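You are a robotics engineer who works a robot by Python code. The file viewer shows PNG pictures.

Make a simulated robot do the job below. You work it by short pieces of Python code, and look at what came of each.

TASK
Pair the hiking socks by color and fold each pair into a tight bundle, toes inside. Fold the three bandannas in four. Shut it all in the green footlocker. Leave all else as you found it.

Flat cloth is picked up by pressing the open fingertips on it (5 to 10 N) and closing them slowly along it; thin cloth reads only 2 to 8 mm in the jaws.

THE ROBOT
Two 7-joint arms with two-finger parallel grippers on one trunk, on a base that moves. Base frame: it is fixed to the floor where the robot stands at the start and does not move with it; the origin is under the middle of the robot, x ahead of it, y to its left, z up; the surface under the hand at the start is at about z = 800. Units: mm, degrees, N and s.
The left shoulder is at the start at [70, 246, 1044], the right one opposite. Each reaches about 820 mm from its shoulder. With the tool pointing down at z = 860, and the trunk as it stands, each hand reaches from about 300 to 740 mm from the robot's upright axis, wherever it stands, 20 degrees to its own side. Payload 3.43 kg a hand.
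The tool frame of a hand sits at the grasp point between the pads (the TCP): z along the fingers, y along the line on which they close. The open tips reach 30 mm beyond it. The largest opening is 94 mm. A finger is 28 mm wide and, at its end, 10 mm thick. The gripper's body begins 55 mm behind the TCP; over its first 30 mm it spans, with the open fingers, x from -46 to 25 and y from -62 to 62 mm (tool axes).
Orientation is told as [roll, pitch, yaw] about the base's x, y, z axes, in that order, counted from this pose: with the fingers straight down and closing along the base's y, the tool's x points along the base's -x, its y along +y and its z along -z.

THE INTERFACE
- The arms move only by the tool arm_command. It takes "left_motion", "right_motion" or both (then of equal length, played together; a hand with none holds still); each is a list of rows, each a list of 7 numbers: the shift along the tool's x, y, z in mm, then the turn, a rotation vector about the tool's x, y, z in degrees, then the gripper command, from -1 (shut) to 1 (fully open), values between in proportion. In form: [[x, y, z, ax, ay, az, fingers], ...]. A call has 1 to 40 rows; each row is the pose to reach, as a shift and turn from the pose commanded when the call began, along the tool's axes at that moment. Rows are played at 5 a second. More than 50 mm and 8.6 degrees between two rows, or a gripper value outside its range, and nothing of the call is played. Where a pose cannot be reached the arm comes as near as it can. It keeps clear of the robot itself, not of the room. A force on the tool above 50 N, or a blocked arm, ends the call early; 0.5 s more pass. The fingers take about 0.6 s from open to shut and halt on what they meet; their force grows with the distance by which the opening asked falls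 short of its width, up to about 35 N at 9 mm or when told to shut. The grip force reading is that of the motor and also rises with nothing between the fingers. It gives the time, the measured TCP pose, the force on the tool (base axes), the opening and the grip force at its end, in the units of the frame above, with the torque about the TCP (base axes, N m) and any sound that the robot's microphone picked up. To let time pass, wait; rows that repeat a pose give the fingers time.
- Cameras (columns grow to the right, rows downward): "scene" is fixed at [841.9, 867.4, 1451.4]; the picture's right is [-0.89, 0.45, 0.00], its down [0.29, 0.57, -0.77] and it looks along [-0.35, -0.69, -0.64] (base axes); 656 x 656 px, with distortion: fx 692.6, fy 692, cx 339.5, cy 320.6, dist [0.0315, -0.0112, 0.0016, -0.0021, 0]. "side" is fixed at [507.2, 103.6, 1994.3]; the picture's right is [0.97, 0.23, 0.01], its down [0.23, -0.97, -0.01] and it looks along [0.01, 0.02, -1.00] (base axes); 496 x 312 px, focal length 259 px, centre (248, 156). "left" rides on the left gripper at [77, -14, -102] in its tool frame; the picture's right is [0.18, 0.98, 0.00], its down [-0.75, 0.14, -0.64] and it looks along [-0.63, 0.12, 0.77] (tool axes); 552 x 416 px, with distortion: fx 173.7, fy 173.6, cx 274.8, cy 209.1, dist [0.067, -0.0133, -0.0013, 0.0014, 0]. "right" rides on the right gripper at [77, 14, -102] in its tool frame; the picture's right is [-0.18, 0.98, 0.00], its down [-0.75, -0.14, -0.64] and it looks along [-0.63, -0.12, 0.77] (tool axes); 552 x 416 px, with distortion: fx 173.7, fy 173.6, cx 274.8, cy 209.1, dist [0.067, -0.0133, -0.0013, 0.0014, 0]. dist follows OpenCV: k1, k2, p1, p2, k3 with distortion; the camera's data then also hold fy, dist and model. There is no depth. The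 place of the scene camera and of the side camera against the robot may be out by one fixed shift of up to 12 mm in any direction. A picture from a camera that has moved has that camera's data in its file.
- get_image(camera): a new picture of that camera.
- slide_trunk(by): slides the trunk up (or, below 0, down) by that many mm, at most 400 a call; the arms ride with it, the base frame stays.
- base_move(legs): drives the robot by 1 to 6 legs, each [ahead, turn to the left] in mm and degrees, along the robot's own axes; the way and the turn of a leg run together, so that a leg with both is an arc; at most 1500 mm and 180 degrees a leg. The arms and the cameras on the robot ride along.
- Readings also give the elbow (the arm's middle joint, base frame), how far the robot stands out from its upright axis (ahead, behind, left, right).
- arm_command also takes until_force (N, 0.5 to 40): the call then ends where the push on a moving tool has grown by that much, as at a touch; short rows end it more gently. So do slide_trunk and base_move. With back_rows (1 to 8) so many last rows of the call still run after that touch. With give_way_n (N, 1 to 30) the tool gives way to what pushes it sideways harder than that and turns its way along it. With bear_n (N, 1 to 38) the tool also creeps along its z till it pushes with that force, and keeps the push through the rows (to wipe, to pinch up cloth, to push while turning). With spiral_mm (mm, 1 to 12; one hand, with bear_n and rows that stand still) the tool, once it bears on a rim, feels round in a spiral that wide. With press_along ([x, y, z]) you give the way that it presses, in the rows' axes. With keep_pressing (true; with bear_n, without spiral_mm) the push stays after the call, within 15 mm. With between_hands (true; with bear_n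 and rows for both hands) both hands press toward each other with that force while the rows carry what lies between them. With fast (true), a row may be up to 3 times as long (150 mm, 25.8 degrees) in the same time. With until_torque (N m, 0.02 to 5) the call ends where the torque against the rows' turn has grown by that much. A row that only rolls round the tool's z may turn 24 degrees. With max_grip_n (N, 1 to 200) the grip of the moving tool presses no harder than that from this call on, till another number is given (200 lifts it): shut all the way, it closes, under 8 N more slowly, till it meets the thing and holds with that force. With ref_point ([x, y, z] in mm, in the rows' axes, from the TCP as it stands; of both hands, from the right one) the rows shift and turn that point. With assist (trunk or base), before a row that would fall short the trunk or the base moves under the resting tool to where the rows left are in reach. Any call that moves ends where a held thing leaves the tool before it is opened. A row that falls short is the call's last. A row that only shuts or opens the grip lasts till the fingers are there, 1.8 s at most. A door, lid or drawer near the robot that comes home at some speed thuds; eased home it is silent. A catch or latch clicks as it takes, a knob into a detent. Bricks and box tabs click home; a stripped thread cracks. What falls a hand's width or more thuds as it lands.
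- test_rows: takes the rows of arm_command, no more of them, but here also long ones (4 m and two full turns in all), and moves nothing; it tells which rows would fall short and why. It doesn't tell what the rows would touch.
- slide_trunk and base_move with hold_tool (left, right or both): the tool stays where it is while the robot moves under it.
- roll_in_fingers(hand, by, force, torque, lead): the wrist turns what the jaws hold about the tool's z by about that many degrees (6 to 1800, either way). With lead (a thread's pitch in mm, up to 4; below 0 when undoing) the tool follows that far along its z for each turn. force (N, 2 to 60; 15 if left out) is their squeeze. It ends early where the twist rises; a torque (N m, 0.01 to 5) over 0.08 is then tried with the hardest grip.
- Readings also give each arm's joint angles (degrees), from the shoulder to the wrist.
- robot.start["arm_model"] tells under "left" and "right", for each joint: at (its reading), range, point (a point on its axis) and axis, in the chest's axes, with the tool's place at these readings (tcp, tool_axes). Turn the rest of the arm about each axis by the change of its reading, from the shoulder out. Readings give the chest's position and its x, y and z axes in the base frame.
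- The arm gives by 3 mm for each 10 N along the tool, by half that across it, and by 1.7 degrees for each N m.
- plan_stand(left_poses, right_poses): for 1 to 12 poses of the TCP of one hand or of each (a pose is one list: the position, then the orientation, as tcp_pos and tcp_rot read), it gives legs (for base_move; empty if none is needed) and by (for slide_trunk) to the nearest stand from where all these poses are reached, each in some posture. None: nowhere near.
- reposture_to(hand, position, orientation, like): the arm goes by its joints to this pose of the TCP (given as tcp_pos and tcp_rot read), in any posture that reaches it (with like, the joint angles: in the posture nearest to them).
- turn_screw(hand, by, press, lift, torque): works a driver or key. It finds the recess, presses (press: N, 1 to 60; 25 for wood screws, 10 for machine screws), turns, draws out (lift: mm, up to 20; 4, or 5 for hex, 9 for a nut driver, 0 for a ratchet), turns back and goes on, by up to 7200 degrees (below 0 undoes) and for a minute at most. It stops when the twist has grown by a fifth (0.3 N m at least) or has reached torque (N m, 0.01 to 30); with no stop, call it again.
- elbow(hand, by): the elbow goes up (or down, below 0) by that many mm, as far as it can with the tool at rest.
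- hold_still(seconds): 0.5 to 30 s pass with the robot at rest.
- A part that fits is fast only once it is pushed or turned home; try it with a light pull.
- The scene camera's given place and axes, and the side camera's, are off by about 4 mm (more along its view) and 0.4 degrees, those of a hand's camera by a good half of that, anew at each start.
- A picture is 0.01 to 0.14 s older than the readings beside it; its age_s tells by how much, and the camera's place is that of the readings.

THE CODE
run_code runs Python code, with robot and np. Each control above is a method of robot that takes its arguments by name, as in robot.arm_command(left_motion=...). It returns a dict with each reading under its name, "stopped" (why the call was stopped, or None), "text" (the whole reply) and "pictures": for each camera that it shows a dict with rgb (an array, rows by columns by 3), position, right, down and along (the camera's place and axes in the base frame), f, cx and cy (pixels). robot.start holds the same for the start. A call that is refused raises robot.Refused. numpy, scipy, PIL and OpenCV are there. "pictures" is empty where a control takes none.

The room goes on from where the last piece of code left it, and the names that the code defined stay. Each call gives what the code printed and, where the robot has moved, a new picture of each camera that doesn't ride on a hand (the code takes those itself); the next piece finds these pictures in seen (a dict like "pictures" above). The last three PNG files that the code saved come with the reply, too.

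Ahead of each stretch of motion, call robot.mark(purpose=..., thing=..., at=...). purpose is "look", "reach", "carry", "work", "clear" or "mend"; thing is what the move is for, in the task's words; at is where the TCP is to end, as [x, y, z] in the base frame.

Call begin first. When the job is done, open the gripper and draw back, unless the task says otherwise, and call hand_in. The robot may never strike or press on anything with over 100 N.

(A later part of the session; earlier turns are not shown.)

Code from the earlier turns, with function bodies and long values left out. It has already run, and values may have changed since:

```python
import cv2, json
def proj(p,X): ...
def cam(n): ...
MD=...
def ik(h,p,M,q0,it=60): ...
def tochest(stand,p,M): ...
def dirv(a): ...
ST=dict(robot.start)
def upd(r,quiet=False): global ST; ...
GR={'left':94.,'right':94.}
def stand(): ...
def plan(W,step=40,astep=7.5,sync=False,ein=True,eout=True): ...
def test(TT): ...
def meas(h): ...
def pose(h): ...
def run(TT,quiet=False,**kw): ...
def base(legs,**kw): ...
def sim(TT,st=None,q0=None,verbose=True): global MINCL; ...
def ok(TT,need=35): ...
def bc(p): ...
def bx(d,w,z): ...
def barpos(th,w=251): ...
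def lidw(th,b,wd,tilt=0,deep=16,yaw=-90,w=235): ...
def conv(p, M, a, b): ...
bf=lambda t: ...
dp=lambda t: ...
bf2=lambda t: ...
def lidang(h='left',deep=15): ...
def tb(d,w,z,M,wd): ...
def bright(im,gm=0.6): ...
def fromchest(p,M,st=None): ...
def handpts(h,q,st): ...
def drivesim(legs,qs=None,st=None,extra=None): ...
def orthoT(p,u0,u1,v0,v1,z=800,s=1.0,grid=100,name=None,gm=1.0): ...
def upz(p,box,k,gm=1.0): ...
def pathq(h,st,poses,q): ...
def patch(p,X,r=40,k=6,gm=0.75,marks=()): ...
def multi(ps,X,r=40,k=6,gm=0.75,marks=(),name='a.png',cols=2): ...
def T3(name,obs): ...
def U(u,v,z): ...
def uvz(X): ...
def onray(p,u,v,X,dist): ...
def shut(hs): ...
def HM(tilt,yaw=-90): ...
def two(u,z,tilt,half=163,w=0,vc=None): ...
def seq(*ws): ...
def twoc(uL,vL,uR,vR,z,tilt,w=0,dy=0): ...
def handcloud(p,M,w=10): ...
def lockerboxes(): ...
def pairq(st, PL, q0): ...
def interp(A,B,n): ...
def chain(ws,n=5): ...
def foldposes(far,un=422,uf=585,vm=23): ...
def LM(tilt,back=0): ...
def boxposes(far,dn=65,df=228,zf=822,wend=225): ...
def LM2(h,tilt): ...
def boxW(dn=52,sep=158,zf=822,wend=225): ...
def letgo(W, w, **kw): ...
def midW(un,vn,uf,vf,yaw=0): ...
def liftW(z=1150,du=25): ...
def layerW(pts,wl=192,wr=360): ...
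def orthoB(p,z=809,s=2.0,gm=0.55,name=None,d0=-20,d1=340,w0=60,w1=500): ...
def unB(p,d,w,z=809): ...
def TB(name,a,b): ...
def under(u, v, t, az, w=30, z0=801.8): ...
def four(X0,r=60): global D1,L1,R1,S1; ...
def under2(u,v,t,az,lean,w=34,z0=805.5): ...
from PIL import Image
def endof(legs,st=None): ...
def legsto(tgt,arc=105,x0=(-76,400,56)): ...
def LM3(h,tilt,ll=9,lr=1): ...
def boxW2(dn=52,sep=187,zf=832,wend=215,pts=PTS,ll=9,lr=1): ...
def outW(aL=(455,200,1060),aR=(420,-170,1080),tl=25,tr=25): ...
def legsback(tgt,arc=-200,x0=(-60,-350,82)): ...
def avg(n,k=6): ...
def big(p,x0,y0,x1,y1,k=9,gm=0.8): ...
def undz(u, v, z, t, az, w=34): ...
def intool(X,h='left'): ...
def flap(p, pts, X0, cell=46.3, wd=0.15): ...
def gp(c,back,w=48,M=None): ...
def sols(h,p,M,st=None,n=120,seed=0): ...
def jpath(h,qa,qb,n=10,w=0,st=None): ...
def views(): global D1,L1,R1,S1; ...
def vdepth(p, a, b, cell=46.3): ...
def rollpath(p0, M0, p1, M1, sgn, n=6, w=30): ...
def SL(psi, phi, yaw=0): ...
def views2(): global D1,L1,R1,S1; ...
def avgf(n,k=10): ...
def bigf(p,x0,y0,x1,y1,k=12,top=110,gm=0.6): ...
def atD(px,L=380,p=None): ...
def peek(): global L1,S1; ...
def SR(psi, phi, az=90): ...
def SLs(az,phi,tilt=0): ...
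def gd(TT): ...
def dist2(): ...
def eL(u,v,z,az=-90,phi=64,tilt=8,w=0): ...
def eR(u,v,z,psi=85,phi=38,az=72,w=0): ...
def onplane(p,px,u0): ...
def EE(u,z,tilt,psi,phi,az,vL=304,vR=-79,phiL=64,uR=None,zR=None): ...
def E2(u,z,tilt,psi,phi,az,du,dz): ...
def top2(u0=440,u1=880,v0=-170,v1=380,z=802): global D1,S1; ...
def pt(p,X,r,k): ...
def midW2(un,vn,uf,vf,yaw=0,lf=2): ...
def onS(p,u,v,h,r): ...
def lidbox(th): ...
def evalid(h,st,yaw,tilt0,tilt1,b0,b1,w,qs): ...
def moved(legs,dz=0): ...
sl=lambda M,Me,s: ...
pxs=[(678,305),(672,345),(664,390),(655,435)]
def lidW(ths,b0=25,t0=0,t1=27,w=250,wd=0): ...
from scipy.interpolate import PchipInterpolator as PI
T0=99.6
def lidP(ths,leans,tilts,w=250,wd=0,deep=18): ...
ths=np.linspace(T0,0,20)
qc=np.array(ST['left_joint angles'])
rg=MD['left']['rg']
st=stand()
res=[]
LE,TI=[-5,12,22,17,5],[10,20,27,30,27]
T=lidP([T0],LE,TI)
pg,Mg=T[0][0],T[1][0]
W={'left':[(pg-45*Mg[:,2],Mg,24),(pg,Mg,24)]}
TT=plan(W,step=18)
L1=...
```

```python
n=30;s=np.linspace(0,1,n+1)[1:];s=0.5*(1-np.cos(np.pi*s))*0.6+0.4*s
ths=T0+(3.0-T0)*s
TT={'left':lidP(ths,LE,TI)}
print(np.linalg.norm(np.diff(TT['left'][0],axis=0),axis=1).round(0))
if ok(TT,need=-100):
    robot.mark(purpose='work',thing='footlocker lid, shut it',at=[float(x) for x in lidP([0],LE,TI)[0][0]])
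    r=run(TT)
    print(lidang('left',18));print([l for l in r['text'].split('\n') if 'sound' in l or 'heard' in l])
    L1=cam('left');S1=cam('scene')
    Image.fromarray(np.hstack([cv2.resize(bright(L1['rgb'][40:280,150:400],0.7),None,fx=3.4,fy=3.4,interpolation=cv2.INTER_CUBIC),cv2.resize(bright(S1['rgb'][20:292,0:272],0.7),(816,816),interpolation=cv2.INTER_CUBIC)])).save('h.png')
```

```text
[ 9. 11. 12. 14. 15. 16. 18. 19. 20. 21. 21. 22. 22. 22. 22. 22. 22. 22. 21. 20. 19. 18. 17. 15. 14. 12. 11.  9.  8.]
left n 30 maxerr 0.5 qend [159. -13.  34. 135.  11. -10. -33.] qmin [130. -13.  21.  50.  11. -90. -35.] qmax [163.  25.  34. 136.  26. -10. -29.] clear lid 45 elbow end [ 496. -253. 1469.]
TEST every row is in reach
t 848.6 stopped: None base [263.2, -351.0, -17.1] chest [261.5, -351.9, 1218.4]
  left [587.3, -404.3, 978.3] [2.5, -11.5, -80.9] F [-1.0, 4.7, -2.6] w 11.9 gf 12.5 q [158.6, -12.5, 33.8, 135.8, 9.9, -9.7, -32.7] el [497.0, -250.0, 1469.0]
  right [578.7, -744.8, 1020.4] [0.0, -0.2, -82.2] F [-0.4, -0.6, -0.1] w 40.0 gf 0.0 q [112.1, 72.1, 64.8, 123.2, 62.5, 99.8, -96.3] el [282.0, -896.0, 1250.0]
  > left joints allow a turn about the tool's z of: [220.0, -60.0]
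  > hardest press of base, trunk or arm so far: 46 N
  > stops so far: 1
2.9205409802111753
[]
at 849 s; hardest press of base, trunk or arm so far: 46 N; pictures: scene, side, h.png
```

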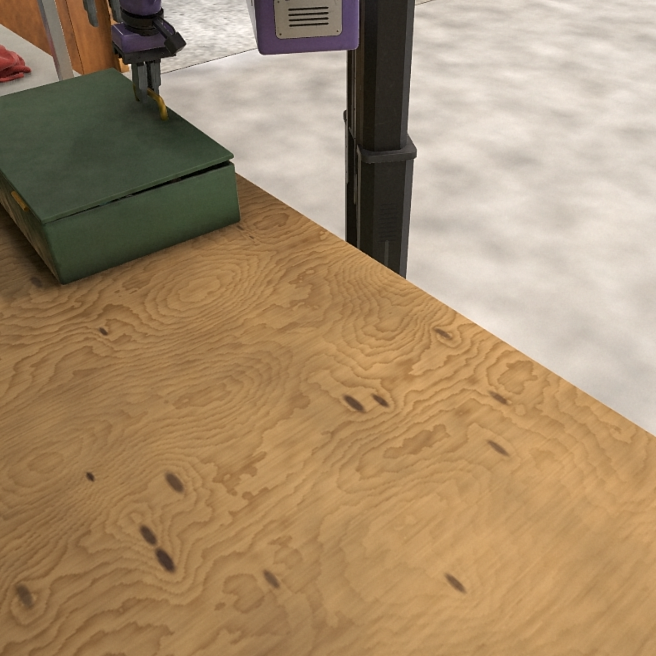

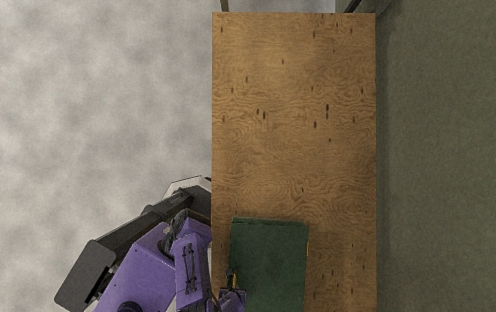

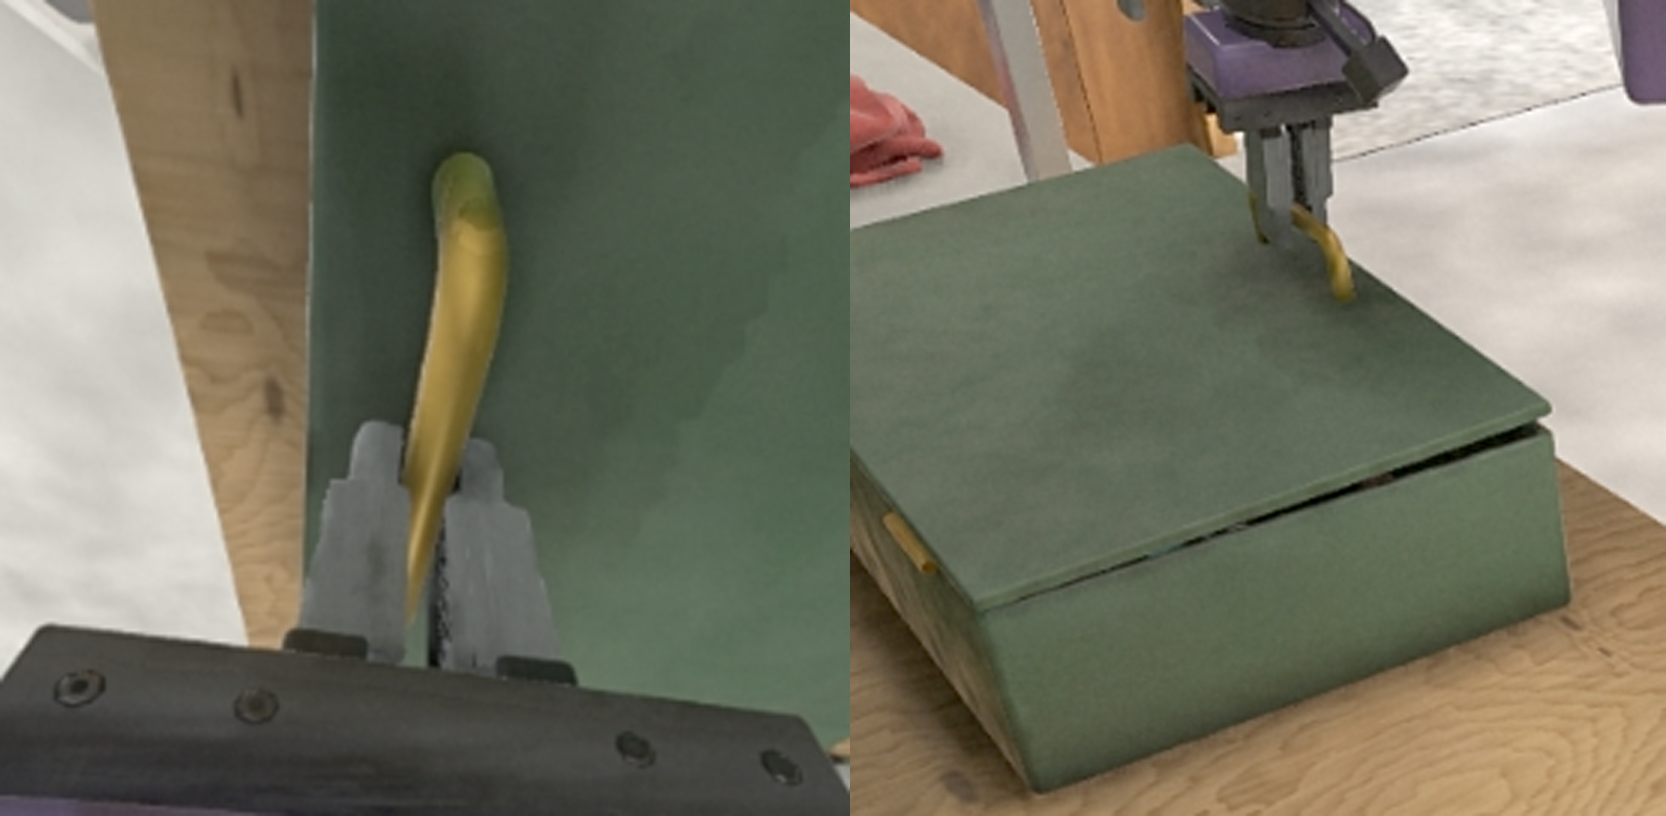

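```python
TT={'left':lidP(np.linspace(3,-0.3,9)[1:],LE,TI)}
r=run(TT,until_force=5)
print(lidang('left',18));print([l for l in r['text'].split('\n') if 'sound' in l or 'heard' in l or 'click' in l or 'thud' in l])
S1=avg('scene',2);Image.fromarray(cv2.resize(bright(S1['rgb'][40:300,0:272],0.7),None,fx=4,fy=4,interpolation=cv2.INTER_CUBIC)).save('z.png')
```

```text
t 851.8 stopped: stopped in row 7 (left hand): the force on the tool changed by as much as was asked; the commanded pose now lies on the row's line, as far along as the tool got base [263.2, -351.0, -17.1] chest [261.2, -351.4, 1218.7]
  left [585.4, -405.2, 969.2] [4.4, -10.5, -81.2] F [0.2, 4.3, 0.5] w 11.9 gf 12.6 q [146.5, 0.0, 38.2, 135.4, -68.5, -21.9, 44.6] el [567.0, -209.0, 1447.0]
  right [578.5, -744.4, 1020.5] [0.1, -0.2, -82.2] F [0.0, -0.6, -0.3] w 40.0 gf 0.0 q [112.0, 72.1, 64.7, 123.2, 62.5, 99.7, -96.2] el [281.0, -896.0, 1250.0]
  > left joints allow a turn about the tool's z of: [230.0, -170.0]
  > hardest press of base, trunk or arm so far: 46 N
  > stops so far: 1
  > stopped in row 7 (left hand): the force on the tool changed by as much as was asked; the commanded pose now lies on the row's line, as far along as the tool got
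1.1284980165546636
[]
at 852 s; hardest press of base, trunk or arm so far: 46 N; pictures: scene, side, z.png
```

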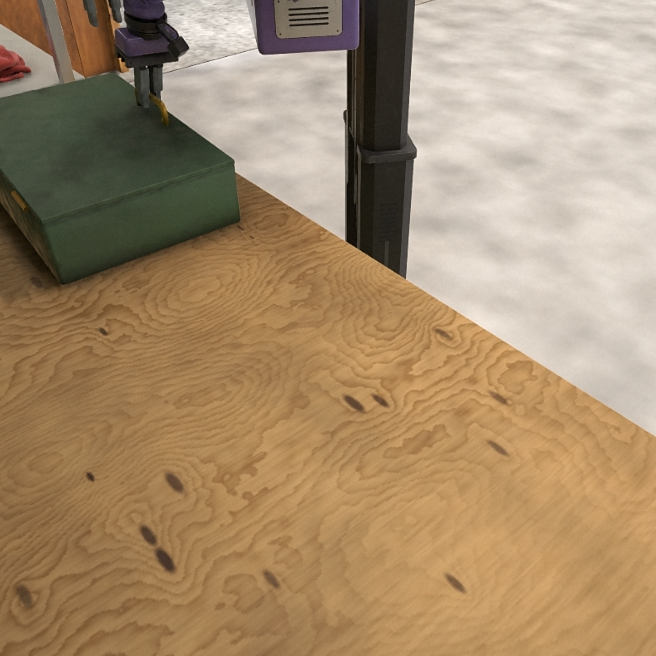

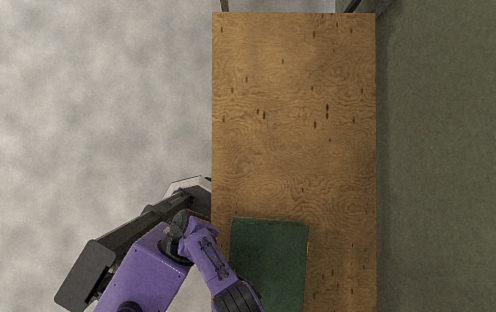

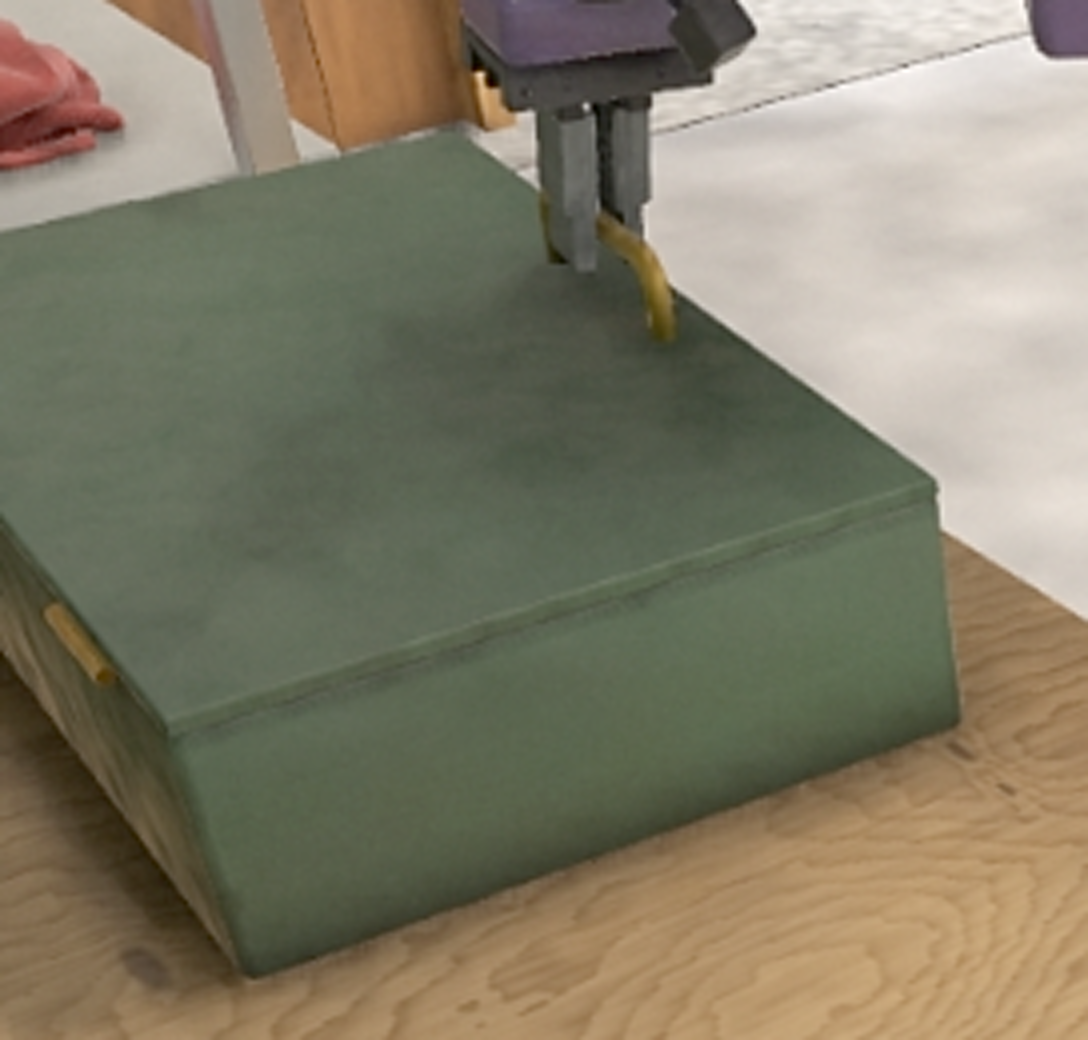

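```python
p,M=pose('left')
W={'left':[(p-45*M[:,2]+(bx(6,0,0)-bx(0,0,0)),M,44),(p-100*M[:,2]+(bx(45,0,0)-bx(0,0,0)),M,80)]}
TT=letgo(W,32,step=26)
r=pairq(stand(),{'left':list(zip(TT['left'][0],TT['left'][1])),'right':[pose('right')]*len(TT['left'][0])},{h:np.array(ST[h+'_joint angles']) for h in('left','right')});print(r)
drivesim([[-160,0]],qs=r[4])
if ok(TT,need=30):
    robot.mark(purpose='clear',thing='footlocker lid handle',at=[float(x) for x in TT['left'][0][-1]+np.r_[-160*dirv(stand()[2]),0]])
    r=run(TT,quiet=True)
    print(r['stopped'],ST['left_grip_width'])
    if not r['stopped']: base([[-160,0]])
    S1=avg('scene',2);L1=avg('left',2);R1=avg('right',2);D1=avg('side',3)
    Image.fromarray(np.hstack([cv2.resize(bright(p['rgb'],0.75),None,fx=1.7,fy=1.7,interpolation=cv2.INTER_CUBIC) for p in(L1,R1)])).save('h.png')
    s0=robot.start['pictures']
    Image.fromarray(np.hstack([s0['scene']['rgb'],S1['rgb']])).save('z.png')
    Image.fromarray(cv2.resize(np.hstack([s0['side']['rgb'],D1['rgb']]),None,fx=1.8,fy=1.8,interpolation=cv2.INTER_CUBIC)).save('a.png')
```

```text
(0.3, 6, 197, (24, 'left', 'front'), {'left': array([153.1,  25.4,  42.3, 136. , -45.2, -47.9,  25.7]), 'right': array([112.1,  72.1,  64.7, 123.2,  62.4,  99.7, -96.3])})
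end 108 -304 -17 uv [  33. -321.] [((99, 210, -336, -17), ('right', 'locker')), ((117, 236, -343, -17), ('left', 'locker')), ((152, 236, -343, -17), ('right', 'postR')), ((183, 185, -328, -17), ('right', 'table')), ((185, 236, -343, -17), ('body', 'locker'))]
left n 7 maxerr 0.3 qend [153.  25.  42. 136. -45. -48.  26.] qmin [146.   0.  38. 135. -69. -48.  26.] qmax [153.  25.  43. 138. -45. -22.  45.] clear locker 133 elbow end [ 568.  -78. 1450.]
TEST every row is in reach
None 79.9
t 856.5 stopped: None base [109.7, -306.5, -17.5] chest [109.9, -305.1, 1218.7]
  left [468.6, -335.8, 1067.2] [4.8, -10.4, -80.7] F [0.4, 1.0, -0.5] w 79.9 gf 0.1 q [153.4, 24.5, 42.3, 135.9, -45.3, -47.5, 26.6] el [417.0, -36.0, 1452.0]
  right [426.6, -698.7, 1020.9] [0.1, -0.2, -82.4] F [-0.2, -1.0, -0.1] w 40.0 gf 0.2 q [112.0, 72.1, 64.8, 123.2, 62.5, 99.7, -96.3] el [131.0, -850.0, 1250.0]
  > hardest press of base, trunk or arm so far: 46 N
  > stops so far: 1
at 857 s; hardest press of base, trunk or arm so far: 46 N; pictures: scene, side, h.png, z.png, a.png
```

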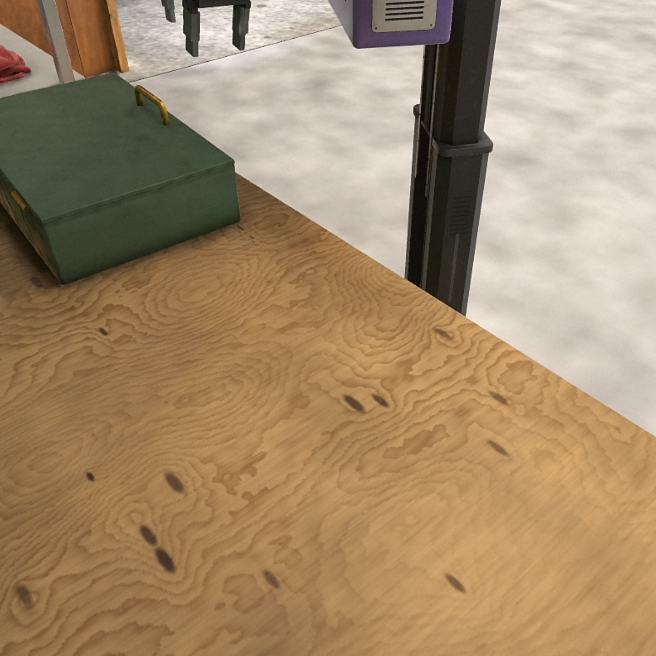

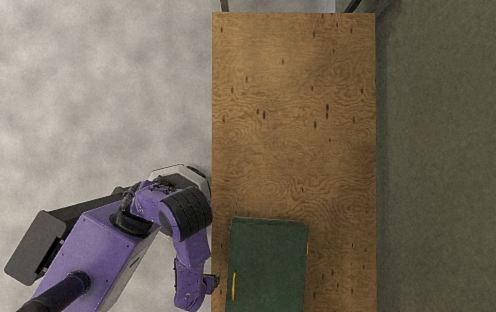

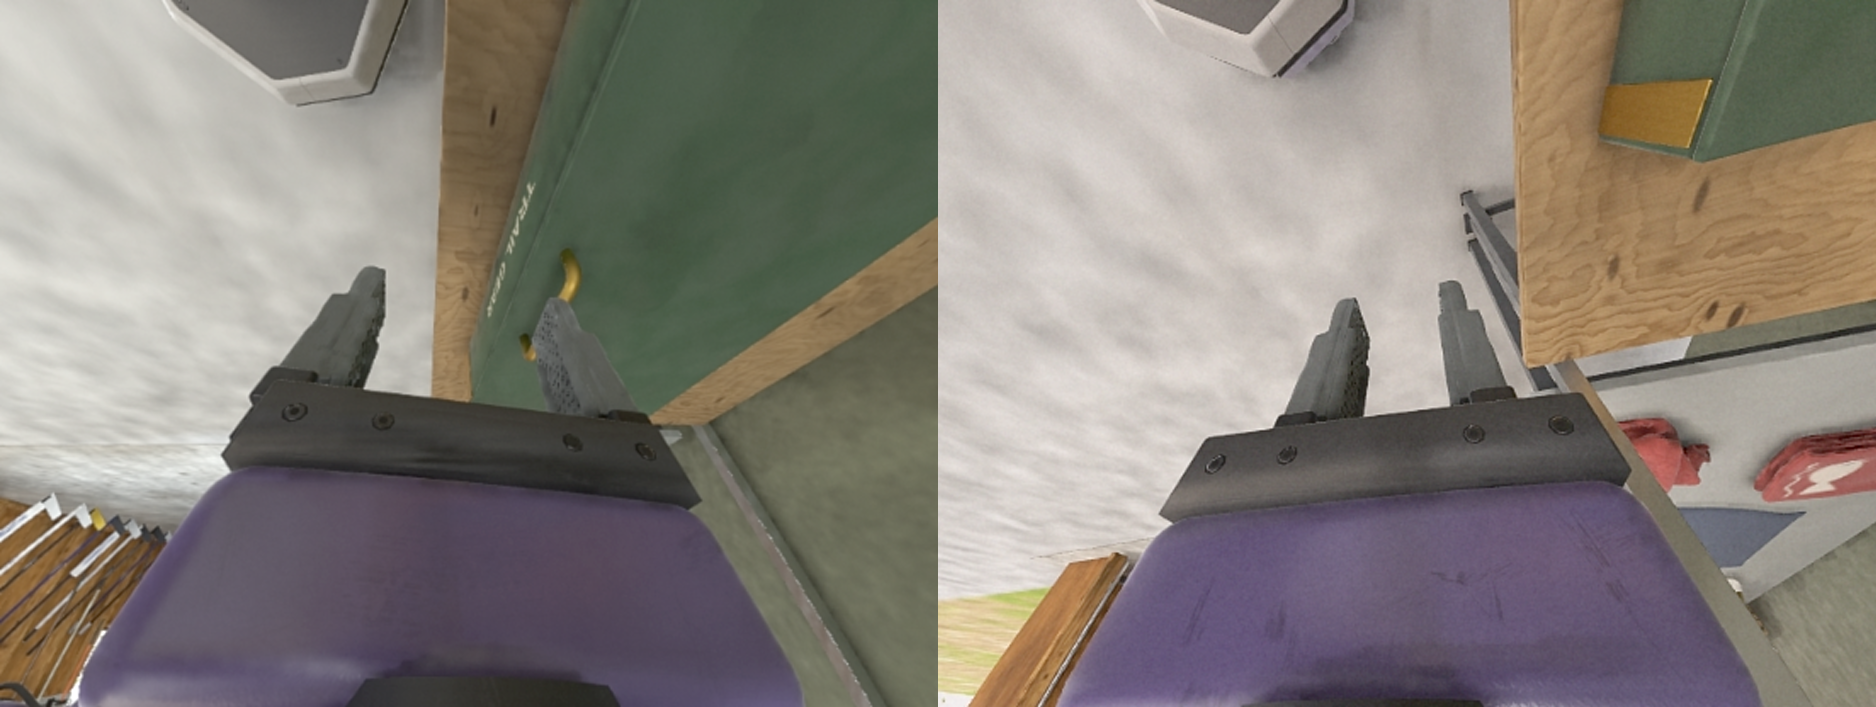

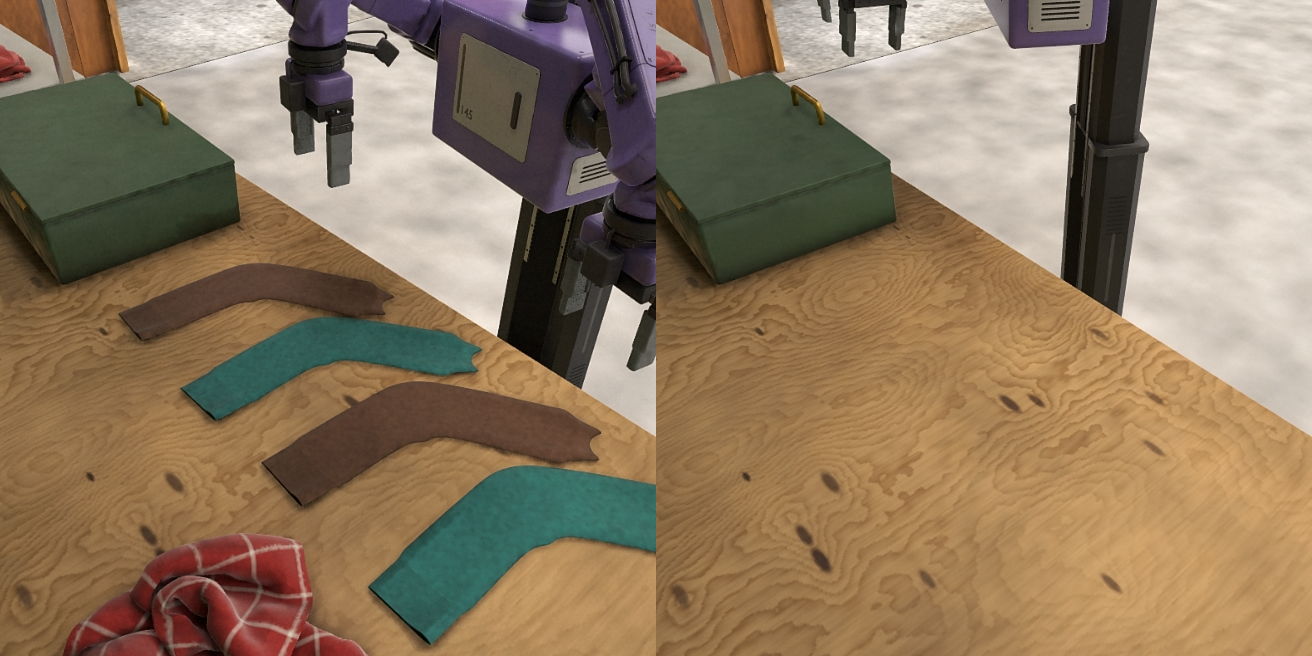

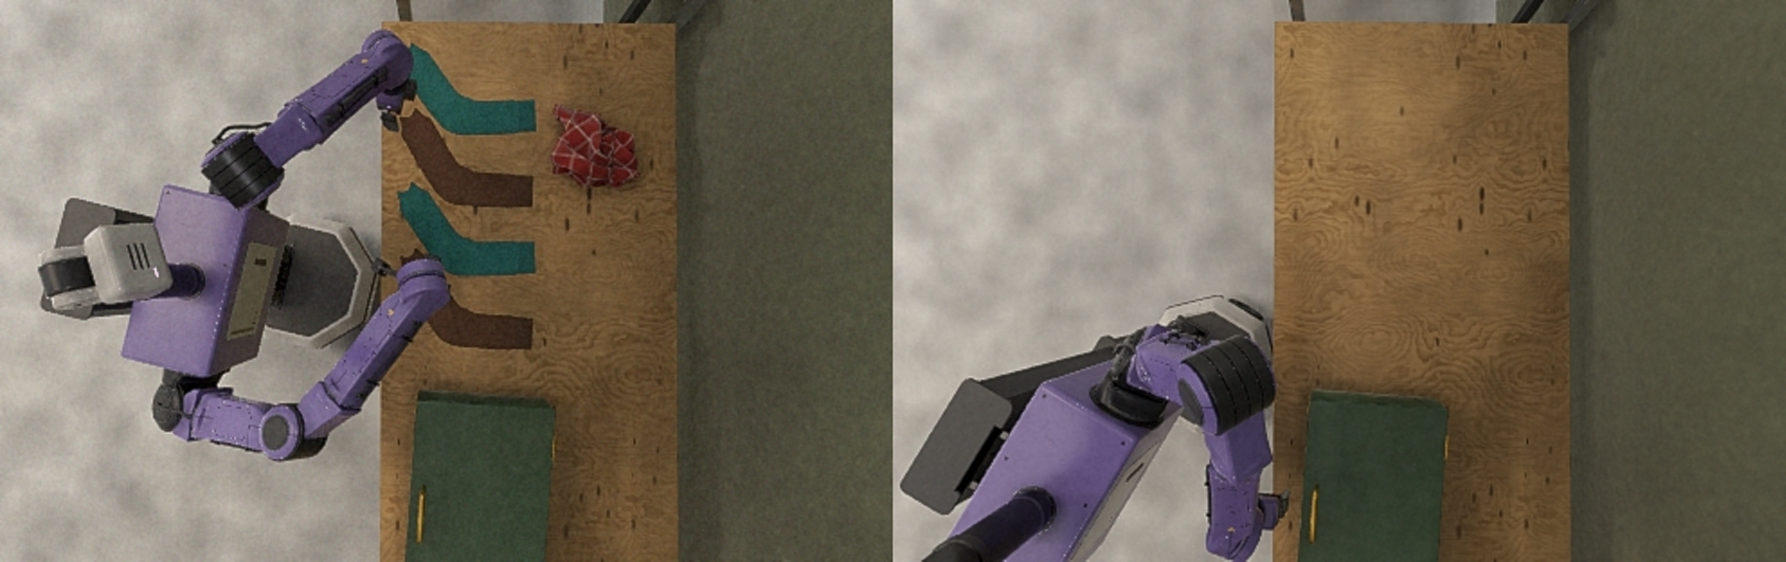

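Request:
hand_in()

```text
Handed in.
```

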